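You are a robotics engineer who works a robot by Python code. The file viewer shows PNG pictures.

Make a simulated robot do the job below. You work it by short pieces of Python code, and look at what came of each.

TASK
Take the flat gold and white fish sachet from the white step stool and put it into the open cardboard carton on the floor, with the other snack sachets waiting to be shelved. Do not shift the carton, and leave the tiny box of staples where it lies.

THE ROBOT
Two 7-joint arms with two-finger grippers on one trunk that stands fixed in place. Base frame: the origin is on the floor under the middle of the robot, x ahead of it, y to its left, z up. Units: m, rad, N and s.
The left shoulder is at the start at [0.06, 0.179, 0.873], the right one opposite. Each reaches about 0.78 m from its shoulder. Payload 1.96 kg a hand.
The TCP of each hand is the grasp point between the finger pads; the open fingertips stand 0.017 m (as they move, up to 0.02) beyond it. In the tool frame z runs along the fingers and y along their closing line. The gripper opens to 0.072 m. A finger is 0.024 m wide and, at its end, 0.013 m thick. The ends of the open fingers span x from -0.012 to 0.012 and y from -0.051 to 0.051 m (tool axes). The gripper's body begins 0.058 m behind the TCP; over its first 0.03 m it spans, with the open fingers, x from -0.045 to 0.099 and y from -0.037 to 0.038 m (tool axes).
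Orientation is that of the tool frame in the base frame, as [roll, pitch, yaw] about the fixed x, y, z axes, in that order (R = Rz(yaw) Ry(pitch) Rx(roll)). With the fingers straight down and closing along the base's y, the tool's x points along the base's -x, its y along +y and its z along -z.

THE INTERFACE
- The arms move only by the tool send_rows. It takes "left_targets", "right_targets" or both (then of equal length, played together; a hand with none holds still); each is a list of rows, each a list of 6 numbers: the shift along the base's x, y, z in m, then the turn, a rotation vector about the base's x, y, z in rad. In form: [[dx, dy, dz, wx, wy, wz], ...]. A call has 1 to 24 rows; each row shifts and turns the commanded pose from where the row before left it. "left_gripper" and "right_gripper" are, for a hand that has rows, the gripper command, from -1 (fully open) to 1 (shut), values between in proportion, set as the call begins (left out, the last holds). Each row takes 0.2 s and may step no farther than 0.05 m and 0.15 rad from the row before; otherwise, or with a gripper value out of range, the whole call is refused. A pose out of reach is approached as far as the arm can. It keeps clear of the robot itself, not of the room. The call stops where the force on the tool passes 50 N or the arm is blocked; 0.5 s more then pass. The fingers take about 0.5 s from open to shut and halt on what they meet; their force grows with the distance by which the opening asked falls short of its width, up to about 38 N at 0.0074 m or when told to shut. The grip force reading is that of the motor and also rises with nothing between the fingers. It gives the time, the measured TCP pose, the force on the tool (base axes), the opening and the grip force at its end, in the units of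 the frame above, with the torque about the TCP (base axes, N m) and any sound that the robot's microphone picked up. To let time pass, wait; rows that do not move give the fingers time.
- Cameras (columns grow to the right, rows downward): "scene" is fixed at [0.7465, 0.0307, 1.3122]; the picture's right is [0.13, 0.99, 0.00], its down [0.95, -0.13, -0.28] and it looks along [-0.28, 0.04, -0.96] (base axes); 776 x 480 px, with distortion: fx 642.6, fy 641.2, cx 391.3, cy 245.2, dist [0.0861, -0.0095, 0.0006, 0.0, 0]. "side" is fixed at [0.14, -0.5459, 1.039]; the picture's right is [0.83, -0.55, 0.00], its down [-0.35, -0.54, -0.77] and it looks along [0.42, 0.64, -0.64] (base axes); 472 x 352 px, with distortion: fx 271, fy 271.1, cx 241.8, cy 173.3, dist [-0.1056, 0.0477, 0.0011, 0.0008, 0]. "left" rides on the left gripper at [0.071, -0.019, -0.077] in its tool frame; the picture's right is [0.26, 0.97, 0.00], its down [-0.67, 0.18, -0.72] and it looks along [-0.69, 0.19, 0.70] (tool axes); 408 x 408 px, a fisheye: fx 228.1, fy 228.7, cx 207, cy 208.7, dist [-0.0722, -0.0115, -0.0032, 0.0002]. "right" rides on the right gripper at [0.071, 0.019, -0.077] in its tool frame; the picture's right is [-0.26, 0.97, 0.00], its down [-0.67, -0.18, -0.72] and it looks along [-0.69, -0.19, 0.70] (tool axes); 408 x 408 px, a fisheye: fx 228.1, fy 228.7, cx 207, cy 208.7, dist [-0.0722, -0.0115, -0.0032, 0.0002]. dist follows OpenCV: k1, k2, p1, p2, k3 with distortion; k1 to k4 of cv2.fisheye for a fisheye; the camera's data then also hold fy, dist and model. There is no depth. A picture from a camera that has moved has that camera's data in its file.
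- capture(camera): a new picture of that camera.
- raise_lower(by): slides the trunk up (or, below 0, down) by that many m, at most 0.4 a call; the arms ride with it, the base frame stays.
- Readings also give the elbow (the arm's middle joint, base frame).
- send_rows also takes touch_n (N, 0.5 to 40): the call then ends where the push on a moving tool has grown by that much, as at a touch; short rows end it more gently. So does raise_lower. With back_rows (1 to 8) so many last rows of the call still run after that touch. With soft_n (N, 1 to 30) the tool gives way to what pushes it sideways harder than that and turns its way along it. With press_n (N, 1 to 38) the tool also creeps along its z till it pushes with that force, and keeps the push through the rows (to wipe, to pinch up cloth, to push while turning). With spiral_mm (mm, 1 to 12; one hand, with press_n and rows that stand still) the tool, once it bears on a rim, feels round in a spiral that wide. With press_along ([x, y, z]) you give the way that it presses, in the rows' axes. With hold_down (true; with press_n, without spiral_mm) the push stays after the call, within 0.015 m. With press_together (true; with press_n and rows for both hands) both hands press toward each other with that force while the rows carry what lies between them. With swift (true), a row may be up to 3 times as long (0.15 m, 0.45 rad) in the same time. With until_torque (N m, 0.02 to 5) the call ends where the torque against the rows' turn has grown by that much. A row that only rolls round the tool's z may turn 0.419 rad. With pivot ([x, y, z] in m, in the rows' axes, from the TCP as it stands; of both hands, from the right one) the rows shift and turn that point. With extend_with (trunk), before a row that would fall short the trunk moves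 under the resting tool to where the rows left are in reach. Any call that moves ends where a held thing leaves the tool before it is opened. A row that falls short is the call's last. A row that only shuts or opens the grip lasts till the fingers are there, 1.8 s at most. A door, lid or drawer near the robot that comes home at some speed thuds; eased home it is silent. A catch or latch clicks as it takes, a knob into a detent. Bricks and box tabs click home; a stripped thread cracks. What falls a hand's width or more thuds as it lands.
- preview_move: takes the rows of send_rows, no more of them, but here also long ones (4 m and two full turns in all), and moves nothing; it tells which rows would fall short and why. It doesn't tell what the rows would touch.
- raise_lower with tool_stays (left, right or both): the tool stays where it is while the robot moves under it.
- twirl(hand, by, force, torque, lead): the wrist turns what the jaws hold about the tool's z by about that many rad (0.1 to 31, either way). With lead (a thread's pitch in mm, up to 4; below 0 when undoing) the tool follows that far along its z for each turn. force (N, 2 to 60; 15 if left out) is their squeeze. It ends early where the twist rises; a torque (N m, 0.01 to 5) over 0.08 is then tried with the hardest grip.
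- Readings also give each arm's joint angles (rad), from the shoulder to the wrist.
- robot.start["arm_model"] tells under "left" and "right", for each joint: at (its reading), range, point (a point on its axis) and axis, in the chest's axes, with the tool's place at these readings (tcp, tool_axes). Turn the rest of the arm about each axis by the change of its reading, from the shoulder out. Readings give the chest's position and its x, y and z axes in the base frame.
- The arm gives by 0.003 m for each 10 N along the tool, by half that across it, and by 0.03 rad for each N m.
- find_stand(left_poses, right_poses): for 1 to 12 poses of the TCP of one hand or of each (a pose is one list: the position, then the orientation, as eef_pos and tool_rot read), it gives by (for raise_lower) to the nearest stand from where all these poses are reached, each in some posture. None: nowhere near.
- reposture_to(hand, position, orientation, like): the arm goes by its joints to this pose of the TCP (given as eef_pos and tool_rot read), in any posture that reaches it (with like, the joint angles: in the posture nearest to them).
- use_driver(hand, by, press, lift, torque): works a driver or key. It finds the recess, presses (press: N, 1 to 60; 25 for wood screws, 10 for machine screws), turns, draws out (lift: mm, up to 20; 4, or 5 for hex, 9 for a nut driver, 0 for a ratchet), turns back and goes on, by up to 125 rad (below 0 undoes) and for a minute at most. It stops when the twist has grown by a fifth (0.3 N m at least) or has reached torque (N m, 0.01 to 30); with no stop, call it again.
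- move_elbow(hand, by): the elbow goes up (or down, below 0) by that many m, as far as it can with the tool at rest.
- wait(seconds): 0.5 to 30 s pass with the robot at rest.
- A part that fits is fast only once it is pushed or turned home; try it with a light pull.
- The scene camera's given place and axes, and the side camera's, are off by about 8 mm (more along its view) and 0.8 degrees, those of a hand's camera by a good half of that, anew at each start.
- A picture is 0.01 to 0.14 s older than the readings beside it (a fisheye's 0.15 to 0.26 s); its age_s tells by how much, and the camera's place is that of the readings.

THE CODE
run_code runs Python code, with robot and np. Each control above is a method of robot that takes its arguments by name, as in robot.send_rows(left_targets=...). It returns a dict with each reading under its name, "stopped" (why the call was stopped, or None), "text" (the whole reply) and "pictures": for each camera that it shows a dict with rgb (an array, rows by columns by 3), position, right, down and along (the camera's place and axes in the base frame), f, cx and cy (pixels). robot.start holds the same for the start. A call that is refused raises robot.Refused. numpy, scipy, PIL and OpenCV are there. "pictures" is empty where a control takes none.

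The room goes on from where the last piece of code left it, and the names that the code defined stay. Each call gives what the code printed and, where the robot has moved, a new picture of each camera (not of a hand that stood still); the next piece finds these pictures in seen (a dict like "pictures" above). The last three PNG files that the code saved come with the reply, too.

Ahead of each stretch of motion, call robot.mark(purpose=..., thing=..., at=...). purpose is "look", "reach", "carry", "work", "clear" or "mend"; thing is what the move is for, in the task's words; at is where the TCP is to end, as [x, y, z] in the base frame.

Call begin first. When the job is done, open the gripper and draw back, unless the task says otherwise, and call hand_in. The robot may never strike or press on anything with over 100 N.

Request:
begin()

```text
The code runs in /workdir/runs/start0.
time: 0.0
left_eef_pos: [0.4204, 0.198, 0.737]
left_tool_rot: [3.141, -0.001, -3.141]
left_wrist_force: [0.2, -0.4, 0.4]
left_torque: [-0.02, 0.0, -0.02]
left_grip_width: 0.0717
left_gripper_force: 0.0
left_joint angles: [0.037, 0.291, -0.016, 2.054, 0.007, 0.794, -0.058]
left_elbow: [0.1737, 0.1825, 1.1215]
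right_eef_pos: [0.5338, -0.1664, 0.7159]
right_tool_rot: [3.14, -0.001, 3.139]
right_wrist_force: [0.0, 0.3, -0.4]
right_torque: [-0.01, 0.0, 0.01]
right_grip_width: 0.0722
right_gripper_force: 0.2
right_joint angles: [-0.094, 0.686, -0.094, 1.506, 0.073, 0.951, -0.021]
right_elbow: [0.2571, -0.1629, 1.0609]
trunk travel left (down, up): [-0.418, 0.572]
chest position: [0.0025, 0.0002, 0.8726]
chest axes: [[1.0, 0.0004, -0.0021], [-0.0004, 1.0, -0.0001], [0.0021, 0.0001, 1.0]]
at 0 s; pictures: scene, right, left, side
```

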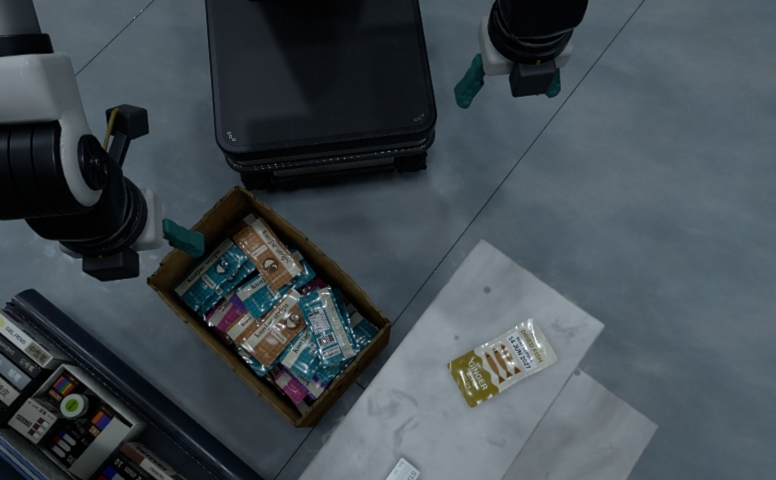

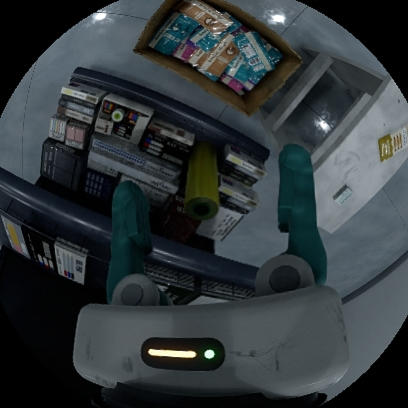

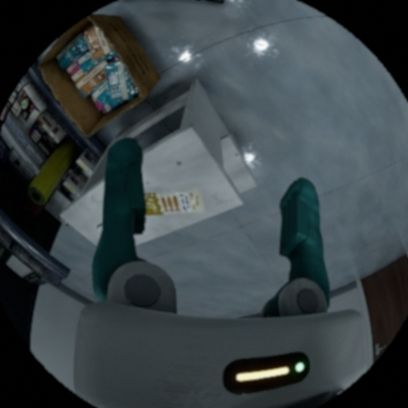

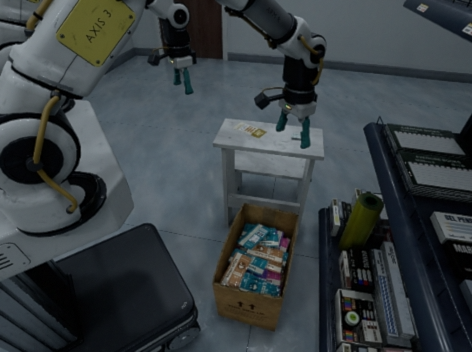

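```python
import cv2
from PIL import Image
P=robot.start['pictures']
for k,v in P.items():
    print(k,{a:(b if a!='rgb' else b.shape) for a,b in v.items()})
print({k:v for k,v in robot.start.items() if k not in('pictures','text')})
def crop(p,box,s,name):
    im=Image.fromarray(np.asarray(p['rgb']).astype(np.uint8)).crop(box)
    im=im.resize((im.width*s,im.height*s),Image.BICUBIC); im.save(name)
crop(P['scene'],(360,220,680,480),4,'a.png')
crop(P['side'],(190,90,350,230),7,'b.png')
crop(P['left'],(40,70,280,270),5,'c.png')
```

```text
scene {'position': array([0.7465, 0.0307, 1.3122]), 'right': array([0.1335, 0.991 , 0.    ]), 'down': array([ 0.9513, -0.1281, -0.2804]), 'along': array([-0.2778,  0.0374, -0.9599]), 'f': 642.6, 'cx': 391.3, 'cy': 245.2, 'fy': 641.2, 'dist': array([ 0.0861, -0.0095,  0.0006,  0.    ,  0.    ]), 'model': 'radial', 'age_s': 0.071, 'rgb': (480, 776, 3)}
right {'position': array([ 0.4627, -0.1468,  0.7953]), 'right': array([ 2.618e-01,  9.652e-01, -9.000e-04]), 'down': array([ 0.6754, -0.1826,  0.7145]), 'along': array([ 0.6894, -0.1877, -0.6997]), 'f': 228.1, 'cx': 207.0, 'cy': 208.7, 'fy': 228.7, 'dist': array([-0.0722, -0.0115, -0.0032,  0.0002]), 'model': 'fisheye', 'age_s': 0.183, 'rgb': (408, 408, 3)}
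left {'position': array([0.3482, 0.1794, 0.8151]), 'right': array([-2.637e-01,  9.646e-01, -2.000e-04]), 'down': array([0.6743, 0.1845, 0.715 ]), 'along': array([ 0.6897,  0.1884, -0.6992]), 'f': 228.1, 'cx': 207.0, 'cy': 208.7, 'fy': 228.7, 'dist': array([-0.0722, -0.0115, -0.0032,  0.0002]), 'model': 'fisheye', 'age_s': 0.175, 'rgb': (408, 408, 3)}
side {'position': array([ 0.14  , -0.5459,  1.039 ]), 'right': array([ 0.8349, -0.5504,  0.    ]), 'down': array([-0.3543, -0.5375, -0.7652]), 'along': array([ 0.4212,  0.6389, -0.6437]), 'f': 271.0, 'cx': 241.8, 'cy': 173.3, 'fy': 271.1, 'dist': array([-0.1056,  0.0477,  0.0011,  0.0008,  0.    ]), 'model': 'radial', 'age_s': 0.06, 'rgb': (352, 472, 3)}
{'stopped': None, 'time': 0.0, 'left_eef_pos': [0.4204, 0.198, 0.737], 'left_tool_rot': [3.141, -0.001, -3.141], 'left_wrist_force': [0.2, -0.4, 0.4], 'left_torque': [-0.02, 0.0, -0.02], 'left_grip_width': 0.0717, 'left_gripper_force': 0.0, 'left_joint angles': [0.037, 0.291, -0.016, 2.054, 0.007, 0.794, -0.058], 'left_elbow': [0.1737, 0.1825, 1.1215], 'right_eef_pos': [0.5338, -0.1664, 0.7159], 'right_tool_rot': [3.14, -0.001, 3.139], 'right_wrist_force': [0.0, 0.3, -0.4], 'right_torque': [-0.01, 0.0, 0.01], 'right_grip_width': 0.0722, 'right_gripper_force': 0.2, 'right_joint angles': [-0.094, 0.686, -0.094, 1.506, 0.073, 0.951, -0.021], 'right_elbow': [0.2571, -0.1629, 1.0609], 'trunk travel left (down, up)': [-0.418, 0.572], 'chest position': [0.0025, 0.0002, 0.8726], 'chest axes': [[1.0, 0.0004, -0.0021], [-0.0004, 1.0, -0.0001], [0.0021, 0.0001, 1.0]], 'arm_model': {'left': {'at': [0.03718, 0.29217, -0.01641, 2.05373, 0.00663, 0.79412, -0.05707], 'range': [[-2.25147, 2.25147], [-0.31416, 2.70526], [-2.56563, 2.56563], [0.03491, 2.56563], [-2.86234, 2.86234], [-2.00713,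 0.95993], [-3.00197, 3.00197]], 'point': [[0.0584, 0.1785, -0.0995], [0.0582, 0.1785, 0.0005], [0.0813, 0.1793, 0.0781], [0.1684, 0.1831, 0.2493], [0.2641, 0.1884, 0.2041], [0.4163, 0.1972, 0.0554], [0.4165, 0.1972, -0.0146]], 'axis': [[-0.0021, -0.0001, 1.0], [-0.0372, 0.9993, 0.0], [-0.2859, -0.0106, -0.9582], [-0.0529, 0.9986, 0.0047], [-0.7147, -0.0412, 0.6983], [-0.0576, 0.9983, -0.0001], [-0.0037, -0.0001, 1.0]], 'slides': [False, False, False, False, False, False, False], 'tcp': [0.4169, 0.1972, -0.1326], 'tool_axes': [[-1.0, -0.0005, -0.0037], [-0.0005, 1.0, 0.0001], [0.0037, 0.0001, -1.0]]}, 'right': {'at': [-0.09442, 0.68626, -0.09407, 1.50604, 0.07313, 0.95173, -0.02129], 'range': [[-2.25147, 2.25147], [-0.31416, 2.70526], [-2.56563, 2.56563], [0.03491, 2.56563], [-2.86234, 2.86234], [-2.00713, 0.95993], [-3.00197, 3.00197]], 'point': [[0.0584, -0.1786, -0.0995], [0.0582, -0.1786, 0.0005], [0.1091, -0.1738, 0.0633], [0.2549, -0.1633, 0.1879], [0.3566, -0.1629, 0.1582], [0.5303, -0.1665, 0.0352], [0.5305, -0.1665, -0.0348]], 'axis': [[0.0021, 0.0001, -1.0], [-0.0942, 0.9956, -0.0001], [0.6293, 0.0596, 0.7749], [-0.0213, 0.998, -0.0595], [0.816, -0.017, -0.5778], [0.021, 0.9998, 0.0002], [0.0031, 0.0002, -1.0]], 'slides': [False, False, False, False, False, False, False], 'tcp': [0.5309, -0.1664, -0.1528], 'tool_axes': [[-1.0, -0.0003, -0.0031], [-0.0003, 1.0, 0.0002], [0.0031, 0.0002, -1.0]]}}}
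at 0 s; pictures: a.png, b.png, c.png
```

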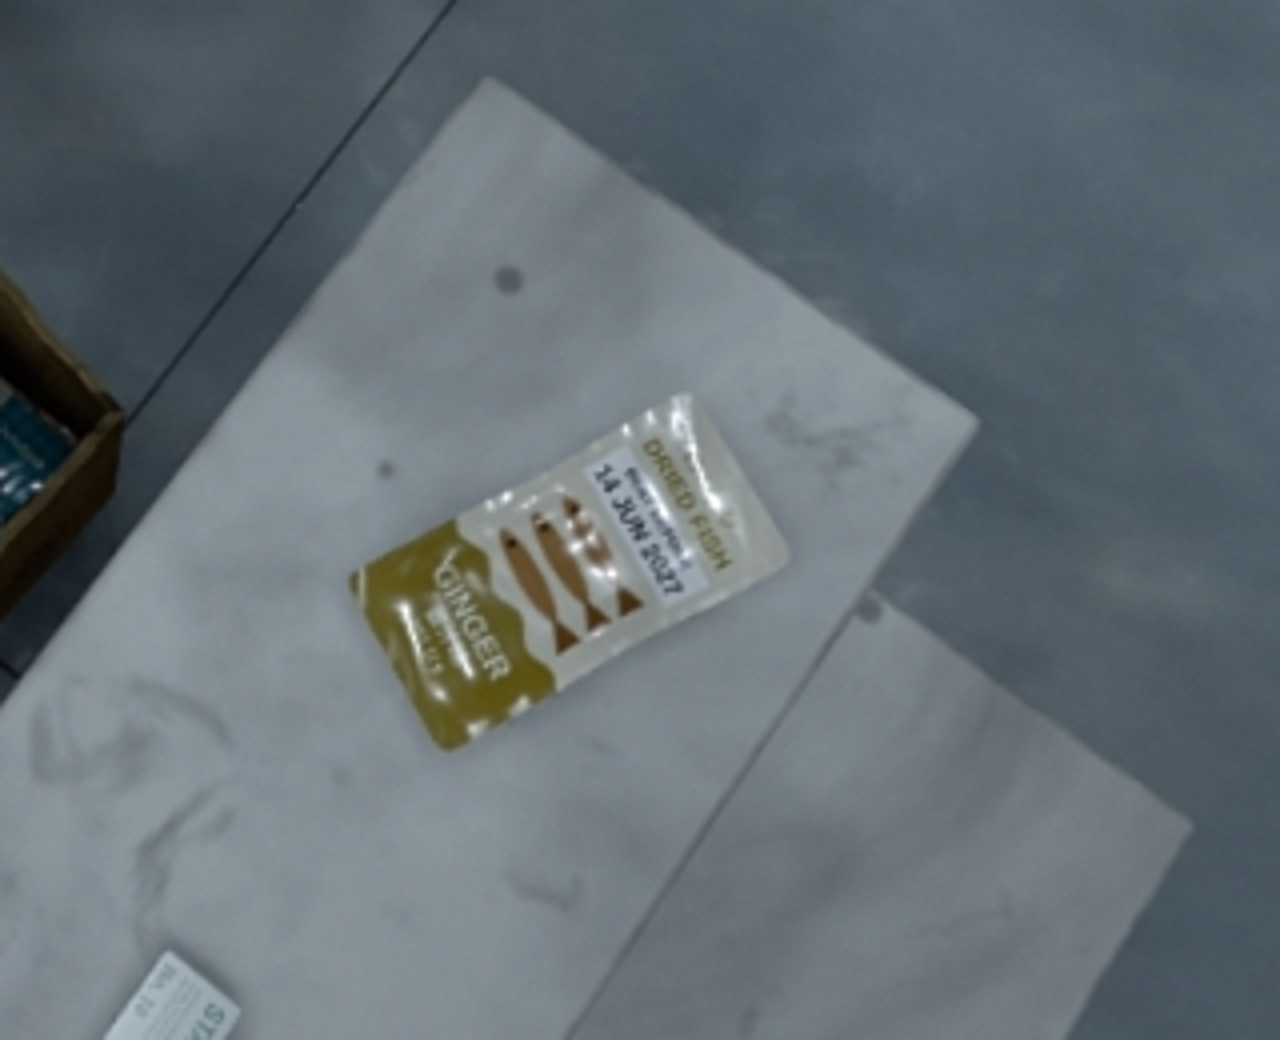

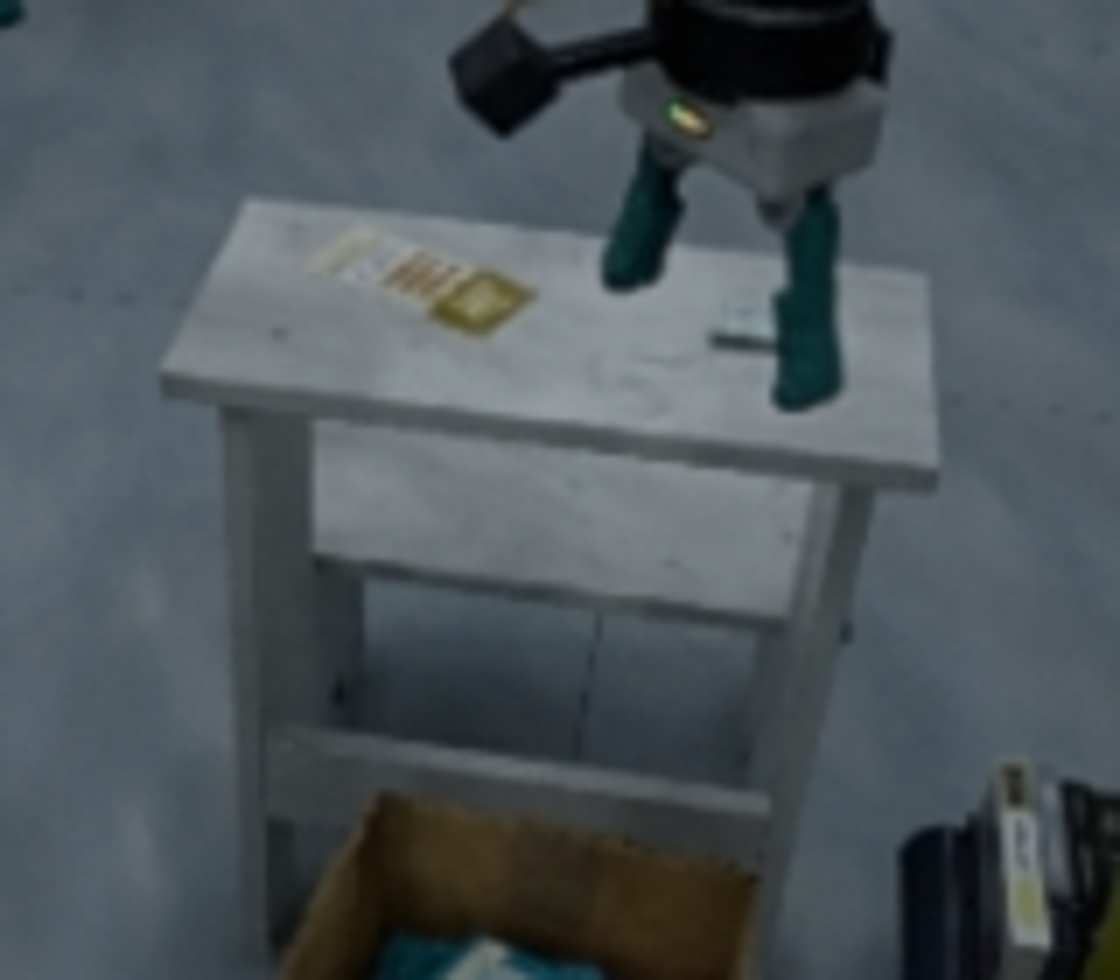

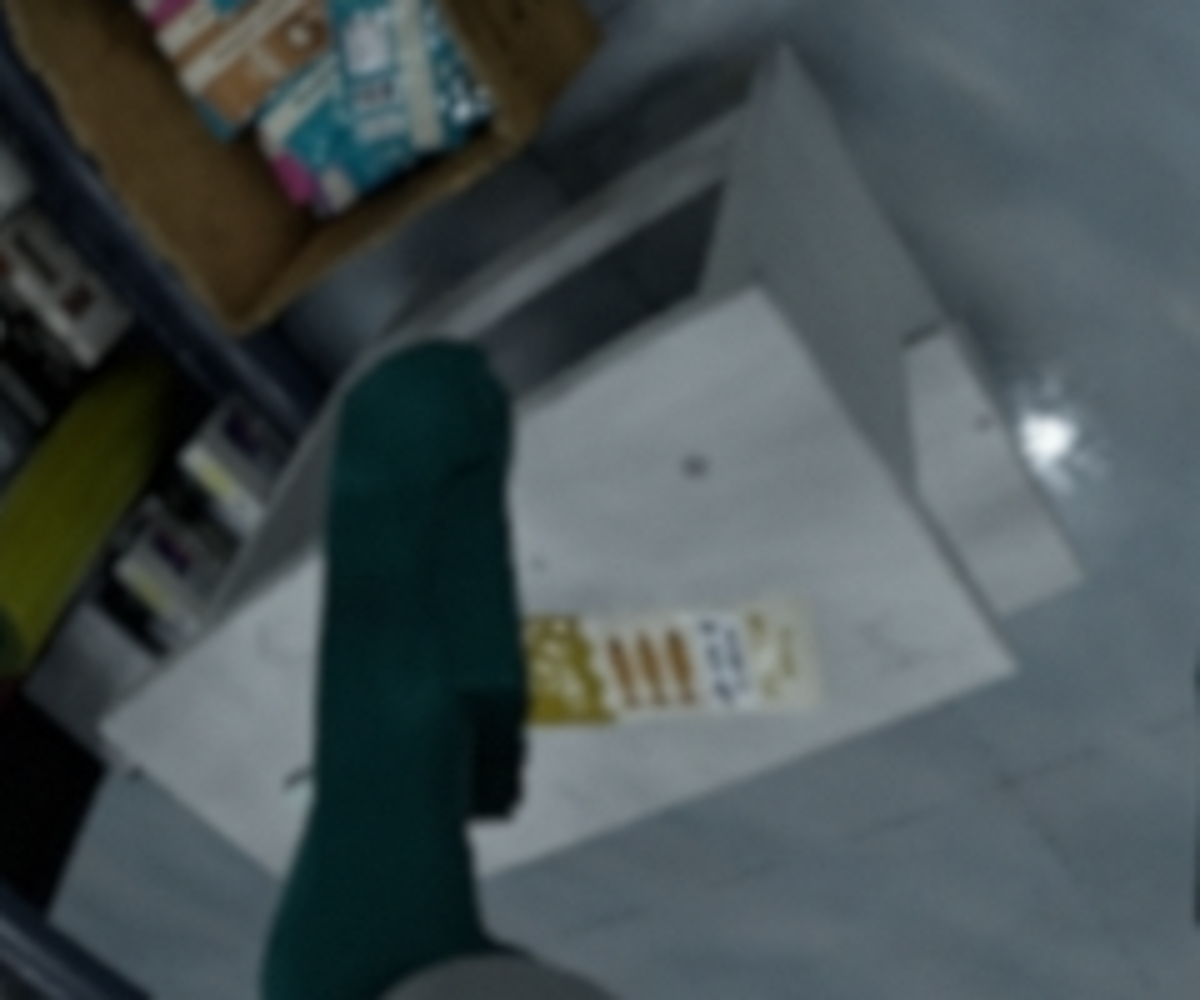

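```python
def KD(p): return np.array([[p['f'],0,p['cx']],[0,p['fy'],p['cy']],[0,0,1.]]),np.array(p['dist'],float)
def Rm(p): return np.array([p['right'],p['down'],p['along']],float)
def ray(p,uv):
    K,D=KD(p); u=np.array(uv,float).reshape(1,1,2)
    n=(cv2.fisheye.undistortPoints(u,K,D) if p['model']=='fisheye' else cv2.undistortPoints(u,K,D)).ravel()
    d=Rm(p).T@np.array([n[0],n[1],1]); return np.array(p['position'],float),d/np.linalg.norm(d)
def proj(p,X):
    K,D=KD(p); X=np.atleast_2d(np.array(X,float)); c=((X-p['position'])@Rm(p).T).reshape(-1,1,3)
    f=cv2.fisheye.projectPoints if p['model']=='fisheye' else cv2.projectPoints
    return f(c,np.zeros(3),np.zeros(3),K,D)[0].reshape(-1,2)
def tri(obs):
    A=np.zeros((3,3));b=np.zeros(3);rs=[ray(p,uv) for p,uv in obs]
    for o,d in rs:
        M=np.eye(3)-np.outer(d,d);A+=M;b+=M@o
    X=np.linalg.solve(A,b)
    return X.round(4),[round(float(np.linalg.norm(np.cross(X-o,d))),4) for o,d in rs]
def onz(p,uv,z):
    o,d=ray(p,uv); return o+d*(z-o[2])/d[2]
sc=lambda x,y:(360+x/4-.5,220+y/4-.5)
sd=lambda x,y:(190+x/7-.5,90+y/7-.5)
lf=lambda x,y:(40+x/5-.5,70+y/5-.5)
S,D_,L,Rr=P['scene'],P['side'],P['left'],P['right']
print('cornerA',tri([(S,sc(488,76)),(D_,sd(161,372)),(L,lf(758,286))]))
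print('cornerB',tri([(S,sc(980,420)),(D_,sd(247,199)),(L,lf(1018,665))]))
print('knot',tri([(S,sc(509,280)),(D_,sd(279,332)),(L,lf(694,466))]))
print('cornerD',tri([(D_,sd(938,472)),(L,lf(100,728))]))
print('sach g1',tri([(S,sc(346,577)),(D_,sd(482,338))]))
print('sach g2',tri([(S,sc(447,755)),(D_,sd(538,293))]))
print('sach w1',tri([(S,sc(690,390)),(D_,sd(303,268)),(L,lf(806,595))]))
print('sach w2',tri([(S,sc(793,558)),(D_,sd(355,228)),(L,lf(825,703))]))
crop(P['scene'],(130,170,410,440),4,'a.png')
crop(P['side'],(190,180,330,340),7,'b.png')
crop(P['right'],(120,0,408,240),4,'c.png')
```

```text
cornerA (array([0.5063, 0.1927, 0.4879]), [0.0117, 0.0084, 0.0055])
cornerB (array([0.6406, 0.3304, 0.4862]), [0.0132, 0.009, 0.0055])
knot (array([0.5768, 0.1872, 0.4909]), [0.0121, 0.0095, 0.0044])
cornerD (array([ 0.7762, -0.0867,  0.4981]), [0.0031, 0.0031])
sach g1 (array([0.6642, 0.1176, 0.4978]), [0.0119, 0.0119])
sach g2 (array([0.7203, 0.1406, 0.495 ]), [0.0129, 0.0129])
sach w1 (array([0.6218, 0.2379, 0.4917]), [0.011, 0.0077, 0.0043])
sach w2 (array([0.6759, 0.2607, 0.4901]), [0.0132, 0.0108, 0.0029])
at 0 s; pictures: a.png, b.png, c.png
```

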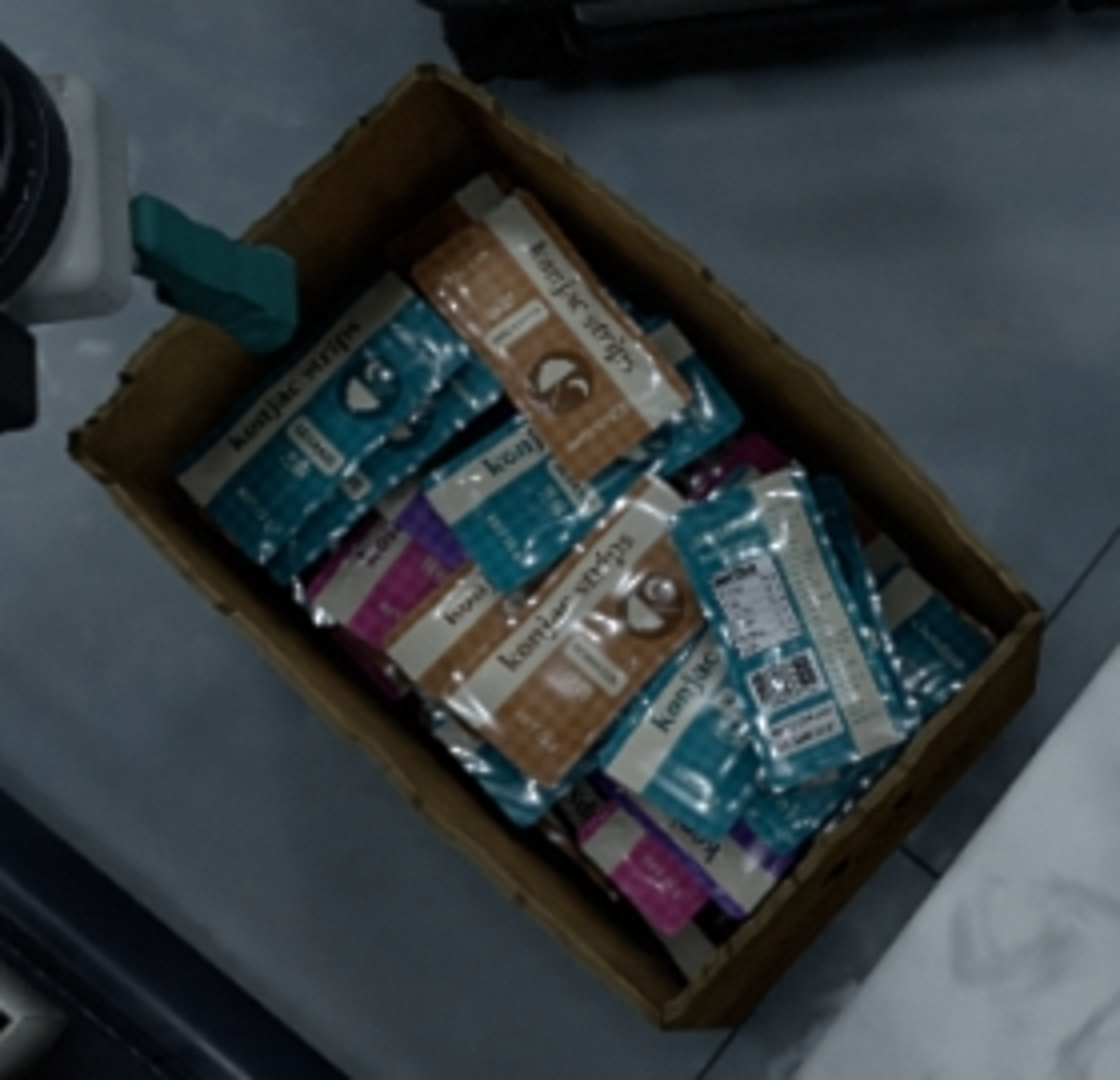

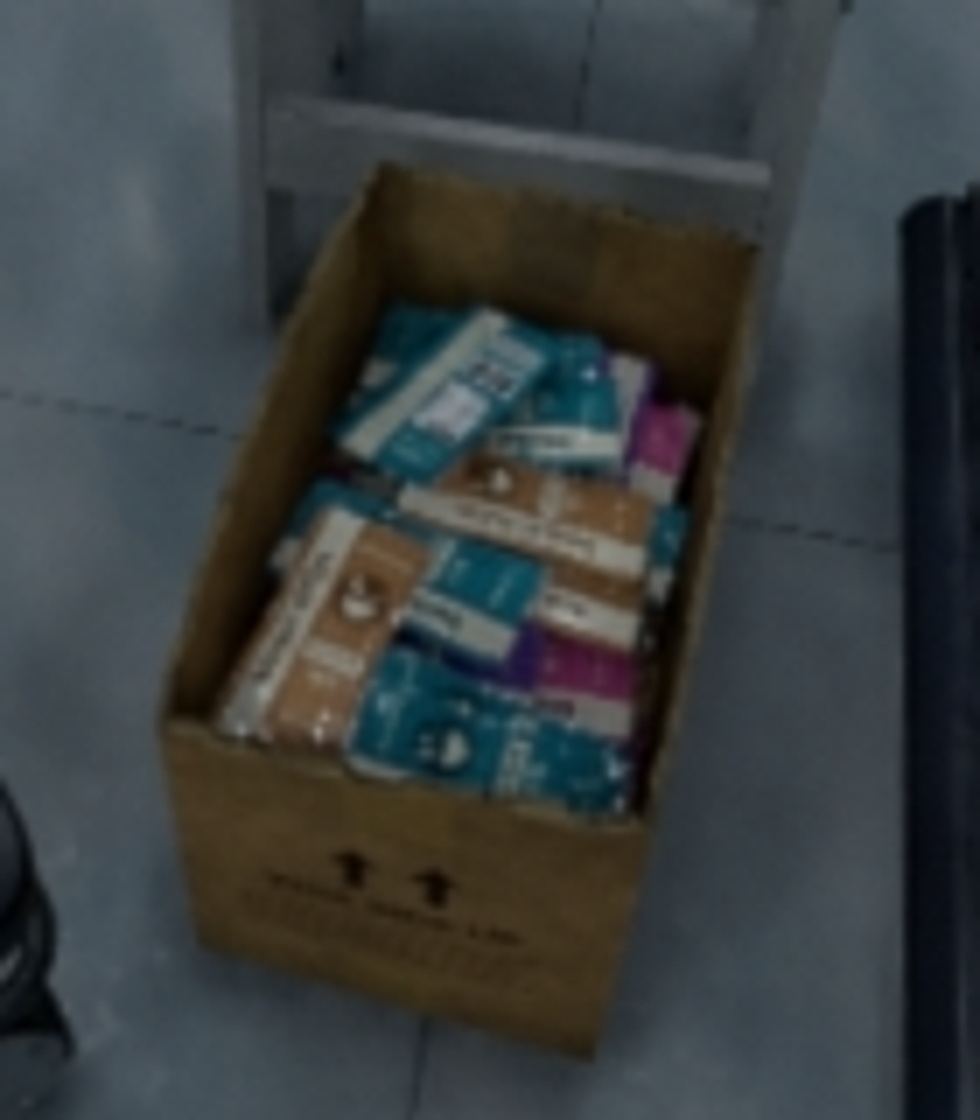

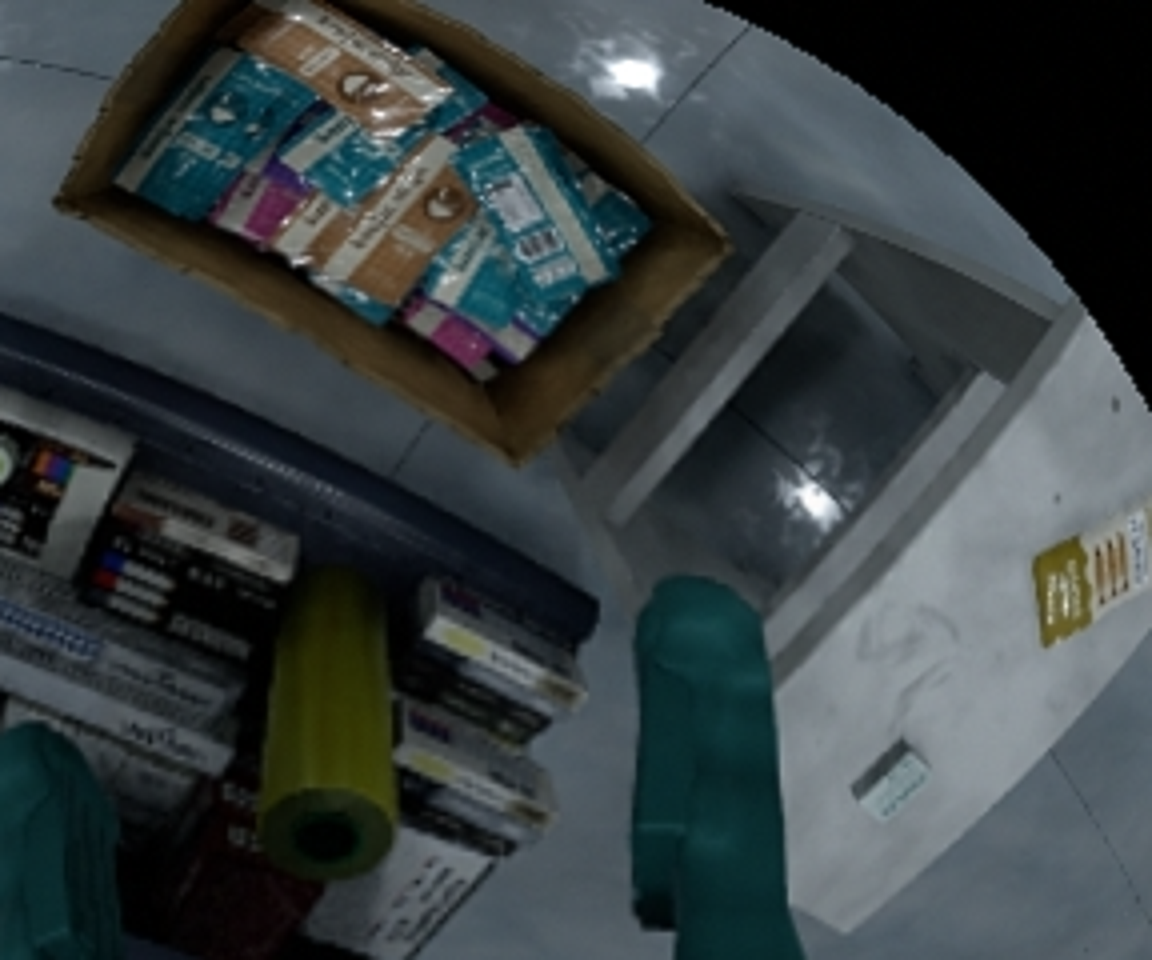

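```python
from scipy.optimize import least_squares
from scipy.spatial.transform import Rotation as Rot
sc2=lambda x,y:(130+x/4-.5,170+y/4-.5)
sd2=lambda x,y:(190+x/7-.5,180+y/7-.5)
rt=lambda x,y:(120+x/4-.5,y/4-.5)
cams={'S':S,'D':D_,'L':L,'R':Rr}
OBS={
'A':{'S':sc(488,76),'D':sd(161,372),'L':lf(758,286)},
'B':{'S':sc(980,420),'D':sd(247,199),'L':lf(1018,665)},
'C':{'D':sd(929,273),'R':rt(845,935)},
'Dd':{'D':sd(938,472),'L':lf(100,728)},
'knot':{'S':sc(509,280),'D':sd(279,332),'L':lf(694,466),'R':rt(1115,404)},
'knot2':{'S':sc(385,468),'L':lf(540,565),'R':rt(1057,497)},
'g1':{'S':sc(346,577),'D':sd(482,338),'R':rt(1033,556)},
'g2':{'S':sc(447,755),'D':sd(538,293),'R':rt(1043,648)},
'w1':{'S':sc(690,390),'D':sd(303,268),'L':lf(806,595)},
'w2':{'S':sc(793,558),'D':sd(355,228),'L':lf(825,703)},
'c1':{'S':sc2(428,68),'D':sd2(163,718)},
'c2':{'S':sc2(70,445),'D':sd2(650,825),'R':rt(54,203)},
'c3':{'S':sc2(665,1027),'D':sd2(762,240),'R':rt(518,466),'L':lf(237,333)},
'c4':{'S':sc2(1042,613),'D':sd2(382,165),'R':rt(733,245),'L':lf(603,35)},
'logo1':{'S':sc2(561,383),'D':sd2(362,598),'R':rt(362,88)},
'logo2':{'S':sc2(652,605),'D':sd2(495,478),'R':rt(443,203),'L':lf(303,33)},
'logo3':{'S':sc2(368,388),'D':sd2(442,745),'R':rt(226,108)},
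'qr':{'S':sc2(783,680),'D':sd2(490,375),'R':rt(538,243),'L':lf(374,94)},
'stap':{'S':sc(243,1010),'R':rt(932,771)},
}
def adj(p,v):
    q=dict(p);M=Rot.from_rotvec(v[3:]).as_matrix()
    q['position']=np.array(p['position'])+v[:3]
    for k in('right','down','along'):q[k]=M@np.array(p[k])
    return q
def BA(cams,OBS,flat):
    ck=list(cams);pk=list(OBS)
    X0=np.array([tri([(cams[c],uv) for c,uv in OBS[k].items()])[0] for k in pk])
    def res(x):
        cv=x[:6*len(ck)].reshape(-1,6);X=x[6*len(ck):].reshape(-1,3);r=[]
        cc={c:adj(cams[c],cv[i]) for i,c in enumerate(ck)}
        for i,k in enumerate(pk):
            for c,uv in OBS[k].items(): r+=list((proj(cc[c],X[i])[0]-uv)/0.7)
        for i,c in enumerate(ck):
            s=1 if c in'SD' else .55
            r+=list(cv[i,:3]/(.006*s))+list(cv[i,3:]/(.009*s))
        z=np.array([X[pk.index(k),2] for k in flat]);r+=list((z-z.mean())/.001)
        return np.array(r)
    o=least_squares(res,np.r_[np.zeros(6*len(ck)),X0.ravel()],loss='soft_l1',x_scale=.01)
    cv=o.x[:6*len(ck)].reshape(-1,6);X=o.x[6*len(ck):].reshape(-1,3)
    print(o.cost);print(cv.round(4))
    return {c:adj(cams[c],cv[i]) for i,c in enumerate(ck)},dict(zip(pk,X))
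cc,X=BA(cams,OBS,['A','B','C','Dd','knot','knot2'])
for k in X:print(k,X[k].round(4))
n=np.linalg.norm
print('sachet',n(X['g1']-X['g2']),n(X['w1']-X['w2']),n(X['g1']-X['w1']),n(X['g2']-X['w2']))
print('stool',n(X['A']-X['B']),n(X['A']-X['Dd']),n(X['C']-X['Dd']))
```

```text
65.96767830140129
[[-0.0112  0.0056 -0.0053  0.0111  0.0061  0.0026]
 [-0.0033 -0.0065  0.0091 -0.0024 -0.0005 -0.0001]
 [ 0.0045 -0.0002 -0.0011  0.0029 -0.0026 -0.002 ]
 [-0.0002  0.0003  0.0007  0.001   0.002   0.0015]]
A [0.5016 0.1952 0.4986]
B [0.6331 0.3287 0.4985]
C [0.9147 0.0447 0.499 ]
Dd [ 0.7823 -0.0869  0.4988]
knot [0.571  0.1898 0.4994]
knot2 [0.6256 0.1411 0.4993]
g1 [0.6571 0.1233 0.5017]
g2 [0.7134 0.1452 0.5   ]
w1 [0.6138 0.2391 0.5034]
w2 [0.6686 0.2609 0.5007]
c1 [ 0.2884 -0.163   0.2678]
c2 [ 0.436  -0.317   0.2658]
c3 [ 0.6973 -0.0984  0.259 ]
c4 [0.556  0.0697 0.2549]
logo1 [ 0.4169 -0.1274  0.2005]
logo2 [ 0.5185 -0.0988  0.1871]
logo3 [ 0.4068 -0.2121  0.1965]
qr [ 0.5584 -0.0446  0.1874]
stap [0.7763 0.073  0.5078]
sachet 0.06047034936358941 0.05904702201657721 0.12362461951081359 0.12399865713556828
stool 0.18742973232476962 0.3979921555301915 0.18670168290090264
at 0 s; pictures: none, as the robot has not moved
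```

```python
def Rtool(yawdeg,lean=0,tilt=0):
    # yawdeg: heading of the tool's y; lean: about tool y (wrist toward tool +x if >0); tilt: about horizontal x (wrist toward tool -y if >0)
    a=np.radians(yawdeg); y=np.array([np.cos(a),np.sin(a),0]); z=np.array([0,0,-1.]); x=np.cross(y,z)
    R=np.c_[x,y,z]
    return Rot.from_rotvec(-x*np.radians(tilt)).as_matrix()@Rot.from_rotvec(-y*np.radians(lean)).as_matrix()@R
def rpy(R): return list(Rot.from_matrix(R).as_euler('xyz'))
print(Rtool(21,20,0).round(2),Rtool(21,0,10).round(2))
ctr=(X['g1']+X['g2']+X['w1']+X['w2'])/4
ul=np.array([np.cos(np.radians(111)),np.sin(np.radians(111)),0])
for off in(0,.02):
  for lean,tilt in[(0,0),(15,0),(30,0),(45,0),(0,10),(0,20),(0,30),(30,5)]:
    p=ctr+ul*off;p[2]=.517
    try:
        r=robot.find_stand(left_poses=[list(map(float,p))+rpy(Rtool(21,lean,tilt))]);print(off,lean,tilt,r['text'])
    except robot.Refused as e: print(off,lean,tilt,'ref',e)
```

```text
[[-0.34  0.93  0.12]
 [ 0.88  0.36 -0.32]
 [-0.34  0.   -0.94]] [[-0.36  0.92  0.16]
 [ 0.93  0.35  0.06]
 [ 0.    0.17 -0.98]]
0 0 0 by: None
0 15 0 by: None
0 30 0 by: None
0 45 0 by: None
0 0 10 by: None
0 0 20 by: -0.2
0 0 30 by: -0.2
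0 30 5 by: None
0.02 0 0 by: None
0.02 15 0 by: None
0.02 30 0 by: None
0.02 45 0 by: None
0.02 0 10 by: None
0.02 0 20 by: -0.2
0.02 0 30 by: -0.2
0.02 30 5 by: None
at 0 s; pictures: scene, side
```

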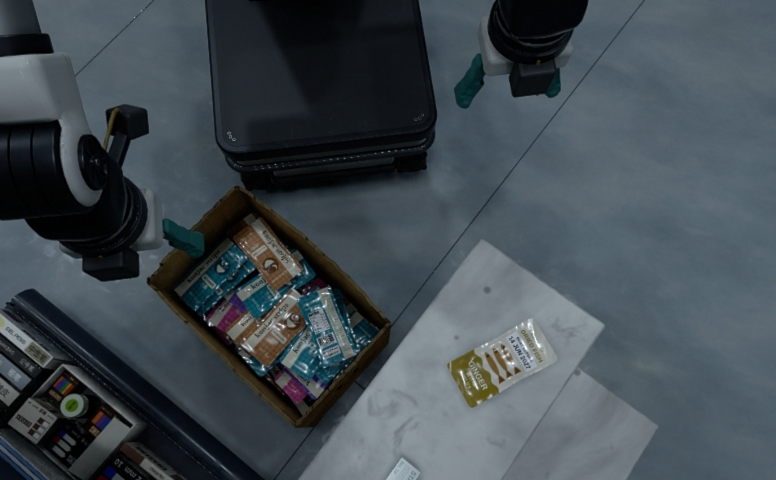

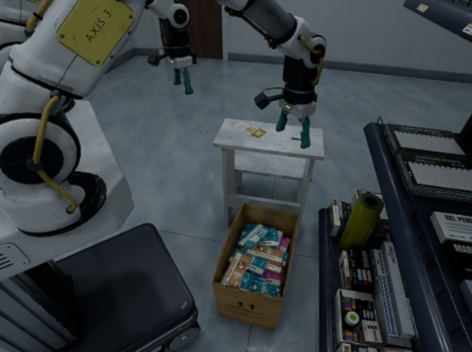

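```python
AM=robot.start['arm_model']
CH0=np.array(robot.start['chest position']);CHA=np.array(robot.start['chest axes']).T
def fk(h,q,dz=0):
    m=AM[h];R=np.eye(3);t=np.zeros(3);pts=[]
    for i in range(7):
        p=np.array(m['point'][i]);a=np.array(m['axis'][i]);a/=n(a)
        pts.append(R@p+t)
        Ri=Rot.from_rotvec(a*(q[i]-m['at'][i])).as_matrix()
        t=t+R@(p-Ri@p);R=R@Ri
    w=lambda v:CH0+np.array([0,0,dz])+CHA@v
    return w(R@np.array(m['tcp'])+t),CHA@R@np.array(m['tool_axes']).T,[w(p) for p in pts]
def ik(h,p,R,dz,q0,marg=.03):
    rg=np.array(AM[h]['range']);lo,hi=rg[:,0]+marg,rg[:,1]-marg
    q0=np.clip(q0,lo+1e-4,hi-1e-4)
    def f(q):
        a,b,_=fk(h,q,dz);return np.r_[a-p,.2*Rot.from_matrix(b@R.T).as_rotvec(),3e-4*(q-q0)]
    o=least_squares(f,q0,bounds=(lo,hi),max_nfev=60);return o.x,n(o.fun[:6])
print(fk('left',AM['left']['at'])[0])
qn=np.array([0,1.5,0,.8,0,.8,0]);qf=np.array([0.1,1.2,.6,.7,2.5,-1.3,-1.8])
for off,lean in[(0,30),(.02,20),(.02,30),(.02,40),(0.03,30)]:
    p=ctr+ul*off;p[2]=.517
    for dz in(-.1,-.2):
        q,e=ik('left',p,Rtool(21,lean),dz,qf);q2,e2=ik('left',p,Rtool(21,lean),dz,qn)
        print(off,lean,dz,q.round(2),round(e,4),'| normal',round(e2,4))
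for x in(.56,.58,.59,.6,.61,.62,.63):
    print(x,robot.find_stand(left_poses=[[x,.19,.517]+rpy(Rtool(21))])['text'])
p0=np.array(robot.start['left_eef_pos']);R0=Rot.from_euler('xyz',robot.start['left_tool_rot']).as_matrix()
p=ctr+ul*.02;p[2]=.517
r=robot.preview_move(left_targets=[list(map(float,np.r_[p-p0,Rot.from_matrix(Rtool(21,30)@R0.T).as_rotvec()]))]);print(r['text'])
```

```text
[0.41904266 0.1975535  0.73910479]
0 30 -0.1 [ 0.37  1.39  0.53  0.74 -0.    0.93 -1.49] 0.0131 | normal 0.0131
0 30 -0.2 [ 0.44  1.13  0.58  0.96 -0.    0.93 -1.4 ] 0.0227 | normal 0.0227
0.02 20 -0.1 [ 0.3   1.32  0.36  0.79 -0.    0.93 -1.42] 0.0158 | normal 0.0158
0.02 20 -0.2 [ 0.59  0.88  0.66  1.69  1.57 -0.16 -2.97] 0.131 | normal 0.0284
0.02 30 -0.1 [ 0.42  1.38  0.53  0.78 -0.    0.93 -1.52] 0.0127 | normal 0.0127
0.02 30 -0.2 [ 0.49  1.11  0.59  0.99 -0.    0.93 -1.43] 0.0229 | normal 0.0229
0.02 40 -0.1 [ 0.52  1.45  0.7   0.78 -0.    0.93 -1.61] 0.0125 | normal 0.0125
0.02 40 -0.2 [ 0.61  1.2   0.76  0.99 -0.    0.93 -1.5 ] 0.0196 | normal 0.0196
0.03 30 -0.1 [ 0.44  1.37  0.54  0.8  -0.    0.93 -1.53] 0.0127 | normal 0.0127
0.03 30 -0.2 [ 0.51  1.1   0.59  1.01 -0.    0.93 -1.44] 0.0232 | normal 0.0232
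0.56 by: -0.1
0.58 by: -0.1
0.59 by: -0.1
0.6 by: -0.1
0.61 by: -0.1
0.62 by: None
0.63 by: None
left hand would fall short: row 1 (row 1: joint 6 at its end (1 is at the shoulder); short by 0.022 m and 0.087 rad; the last pose is in reach with the trunk moved by -0.1 m; with extend_with the robot looks for a place from which the rows are in reach)
at 0 s; pictures: scene, side
```

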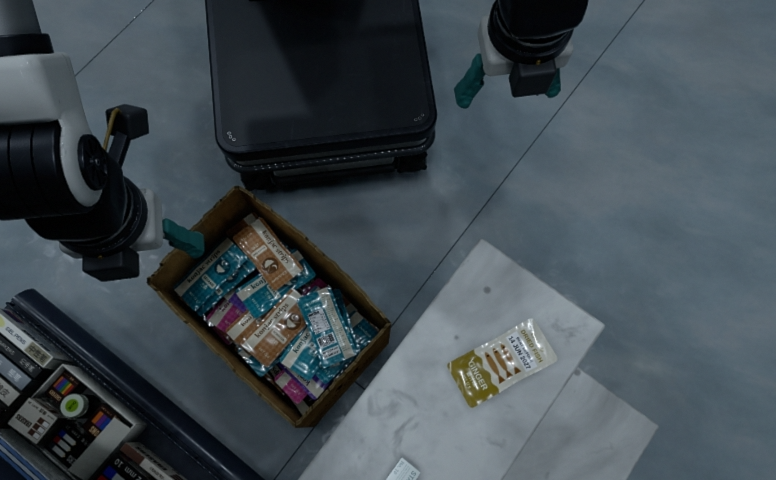

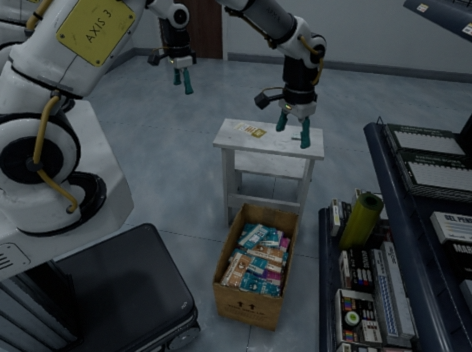

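```python
for off,lean in[(0,30),(0,40),(.02,20),(.02,30),(.02,40),(0.03,30)]:
    p=ctr+ul*off;p[2]=.517
    for dz in(-.15,-.2):
        for qf in([0.1,1.3,.6,.6,2.5,-1.3,1.6],[0.1,1.3,-.6,.6,-2.2,-1.3,1.6]):
            q,e=ik('left',p,Rtool(21,lean),dz,np.array(qf))
            print(off,lean,dz,q.round(2),round(e,4))
print('normal posture')
for off in(0,.02,.035):
  for lean in(20,35,45):
    p=ctr+ul*off;p[2]=.517
    for yaw in(21,31,41):
      out=[]
      for tilt in(0,3,6,9):
        out.append(min(round(ik('left',p,Rtool(yaw,lean,tilt),dz,qn,.02)[1],4) for dz in(-.03,-.07,-.11)))
      print(off,lean,yaw,out)
```

```text
0 30 -0.15 [ 0.4   1.44  0.84  0.56  2.81 -1.16  1.79] 0.0
0 30 -0.15 [ 0.04  1.37 -0.47  0.56 -2.11 -1.27  1.47] 0.0
0 30 -0.2 [ 0.41  1.34  0.85  0.6   2.82 -1.22  1.83] 0.0
0 30 -0.2 [ 0.03  1.27 -0.49  0.6  -2.12 -1.34  1.51] 0.0
0 40 -0.15 [ 0.5   1.49  0.98  0.62  2.83 -1.12  1.7 ] 0.0
0 40 -0.15 [ 0.1   1.37 -0.38  0.62 -2.01 -1.27  1.35] 0.0
0 40 -0.2 [ 0.52  1.39  1.    0.67  2.83 -1.16  1.76] 0.0
0 40 -0.2 [ 0.08  1.26 -0.4   0.67 -2.02 -1.32  1.39] 0.0
0.02 20 -0.15 [ 0.35  1.4   0.73  0.54  2.74 -1.22  1.85] 0.0
0.02 20 -0.15 [ 0.01  1.37 -0.56  0.54 -2.21 -1.3   1.55] 0.0
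0.02 20 -0.2 [ 0.36  1.31  0.74  0.55  2.76 -1.3   1.87] 0.0
0.02 20 -0.2 [-0.    1.29 -0.58  0.55 -2.22 -1.38  1.58] 0.0
0.02 30 -0.15 [ 0.46  1.41  0.83  0.63  2.82 -1.15  1.76] 0.0
0.02 30 -0.15 [ 0.06  1.34 -0.47  0.63 -2.11 -1.27  1.42] 0.0
0.02 30 -0.2 [ 0.47  1.32  0.84  0.66  2.83 -1.21  1.8 ] 0.0
0.02 30 -0.2 [ 0.05  1.24 -0.49  0.66 -2.12 -1.34  1.45] 0.0
0.02 40 -0.15 [ 0.55  1.48  0.98  0.66  2.83 -1.12  1.68] 0.0
0.02 40 -0.15 [ 0.13  1.35 -0.38  0.66 -2.   -1.28  1.3 ] 0.0
0.02 40 -0.2 [ 0.58  1.38  1.01  0.71  2.83 -1.17  1.74] 0.0
0.02 40 -0.2 [ 0.11  1.24 -0.4   0.71 -2.02 -1.33  1.35] 0.0
0.03 30 -0.15 [ 0.49  1.41  0.83  0.66  2.82 -1.15  1.75] 0.0
0.03 30 -0.15 [ 0.07  1.33 -0.47  0.66 -2.11 -1.27  1.39] 0.0
0.03 30 -0.2 [ 0.5   1.31  0.85  0.68  2.83 -1.21  1.79] 0.0
0.03 30 -0.2 [ 0.06  1.23 -0.49  0.68 -2.12 -1.34  1.43] 0.0
normal posture
0 20 21 [np.float64(0.0153), np.float64(0.0072), np.float64(0.0), np.float64(0.0)]
0 20 31 [np.float64(0.0056), np.float64(0.0), np.float64(0.0), np.float64(0.0)]
0 20 41 [np.float64(0.0), np.float64(0.0), np.float64(0.0), np.float64(0.0)]
0 35 21 [np.float64(0.0116), np.float64(0.0043), np.float64(0.0), np.float64(0.0)]
0 35 31 [np.float64(0.0), np.float64(0.0), np.float64(0.0), np.float64(0.0)]
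0 35 41 [np.float64(0.0), np.float64(0.0), np.float64(0.0), np.float64(0.0)]
0 45 21 [np.float64(0.0118), np.float64(0.0054), np.float64(0.0), np.float64(0.0)]
0 45 31 [np.float64(0.0), np.float64(0.0), np.float64(0.0), np.float64(0.0)]
0 45 41 [np.float64(0.0), np.float64(0.0), np.float64(0.0), np.float64(0.0)]
0.02 20 21 [np.float64(0.0138), np.float64(0.0055), np.float64(0.0), np.float64(0.0)]
0.02 20 31 [np.float64(0.0039), np.float64(0.0), np.float64(0.0), np.float64(0.0)]
0.02 20 41 [np.float64(0.0), np.float64(0.0), np.float64(0.0), np.float64(0.0)]
0.02 35 21 [np.float64(0.0114), np.float64(0.0041), np.float64(0.0), np.float64(0.0)]
0.02 35 31 [np.float64(0.0), np.float64(0.0), np.float64(0.0), np.float64(0.0)]
0.02 35 41 [np.float64(0.0), np.float64(0.0), np.float64(0.0), np.float64(0.0)]
0.02 45 21 [np.float64(0.0127), np.float64(0.0063), np.float64(0.0), np.float64(0.0)]
0.02 45 31 [np.float64(0.0), np.float64(0.0), np.float64(0.0), np.float64(0.0)]
0.02 45 41 [np.float64(0.0), np.float64(0.0), np.float64(0.0), np.float64(0.0)]
0.035 20 21 [np.float64(0.0129), np.float64(0.0045), np.float64(0.0), np.float64(0.0)]
0.035 20 31 [np.float64(0.0029), np.float64(0.0), np.float64(0.0), np.float64(0.0)]
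0.035 20 41 [np.float64(0.0), np.float64(0.0), np.float64(0.0), np.float64(0.0)]
0.035 35 21 [np.float64(0.0115), np.float64(0.0042), np.float64(0.0), np.float64(0.0)]
0.035 35 31 [np.float64(0.0), np.float64(0.0), np.float64(0.0), np.float64(0.0)]
0.035 35 41 [np.float64(0.0), np.float64(0.0), np.float64(0.0), np.float64(0.0)]
0.035 45 21 [np.float64(0.0137), np.float64(0.0073), np.float64(0.0009), np.float64(0.0)]
0.035 45 31 [np.float64(0.0), np.float64(0.0), np.float64(0.0), np.float64(0.0)]
0.035 45 41 [np.float64(0.0), np.float64(0.0), np.float64(0.0), np.float64(0.0)]
at 0 s; pictures: none, as the robot has not moved
```

```python
def Rg(yaw,lean,tilt=0): return Rtool(yaw,lean,tilt)@np.diag([-1,-1,1.])   # camera on the upper side
qn2=np.array([0.3,1.4,0.3,.8,0,.8,1.8])
for yaw,lean,tilt in[(29,30,1),(31,25,1),(31,30,0),(31,30,1),(31,35,1),(33,30,0),(33,30,1),(35,25,0),(35,30,0)]:
    out=[]
    for dz in(-.06,-.09,-.11):
        R=Rg(yaw,lean,tilt);tip=np.r_[ctr[:2],.501];p=tip-R[:,2]*.012+[0,0,.006]
        q,e=ik('left',p+[.05,0,0],R,dz,qn2,.0)
        lo,hi=-.04,.06
        for _ in range(7):
            m=(lo+hi)/2
            if ik('left',p+[m,0,0],R,dz,qn2,.02)[1]<2e-4: lo=m
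            else: hi=m
        out.append(round(lo,3))
    print(yaw,lean,tilt,p.round(3),out)
cm=(X['c1']+X['c2']+X['c3']+X['c4'])/4;print('carton mid',cm)
for dz in(-.09,-.11,-.13,-.15):
    q,e=ik('left',np.array([cm[0]-.005,cm[1]+.007,.215]),Rg(38,30),dz,np.array([-.5,1.9,0,.6,0,.3,2.5]));print(dz,q.round(2),round(e,4))
for uv in[(30,290),(262,480)]:print('shelf edge',onz(cc['S'],uv,.12))
ims=[robot.capture(camera='scene')['pictures']['scene']['rgb'].astype(float) for _ in range(6)]
Sa=dict(S);Sa['rgb']=np.clip(np.mean(ims,0)*1.5,0,255);crop(Sa,(435,305,570,420),9,'a.png')
ims=[robot.capture(camera='side')['pictures']['side']['rgb'].astype(float) for _ in range(6)]
Da=dict(D_);Da['rgb']=np.clip(np.mean(ims,0)*1.6,0,255);crop(Da,(0,0,472,352),3,'b.png')
```

```text
29 30 1 [0.66  0.197 0.517] [0.005, 0.006, 0.005]
31 25 1 [0.66  0.196 0.518] [0.004, 0.004, 0.003]
31 30 0 [0.66  0.197 0.517] [0.005, 0.007, 0.006]
31 30 1 [0.66  0.197 0.517] [0.009, 0.012, 0.011]
31 35 1 [0.66  0.198 0.517] [0.014, 0.017, 0.017]
33 30 0 [0.66  0.197 0.517] [0.01, 0.012, 0.012]
33 30 1 [0.66  0.197 0.517] [0.014, 0.016, 0.016]
35 25 0 [0.66  0.196 0.518] [0.008, 0.008, 0.007]
35 30 0 [0.66  0.197 0.517] [0.015, 0.017, 0.017]
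carton mid [ 0.49440152 -0.12718711  0.26185374]
-0.09 [-0.53  2.2   0.12  0.24  0.53  0.26  2.18] 0.006
-0.11 [-0.4   2.03  0.39  0.55  0.03  0.14  2.35] 0.0
-0.13 [-0.36  1.89  0.37  0.77 -0.02  0.06  2.42] 0.0
-0.15 [-0.34  1.79  0.34  0.91 -0.03  0.02  2.46] 0.0
shelf edge [ 0.38388761 -0.57305201  0.12      ]
shelf edge [ 0.77210413 -0.17966892  0.12      ]
at 0 s; pictures: a.png, b.png
```

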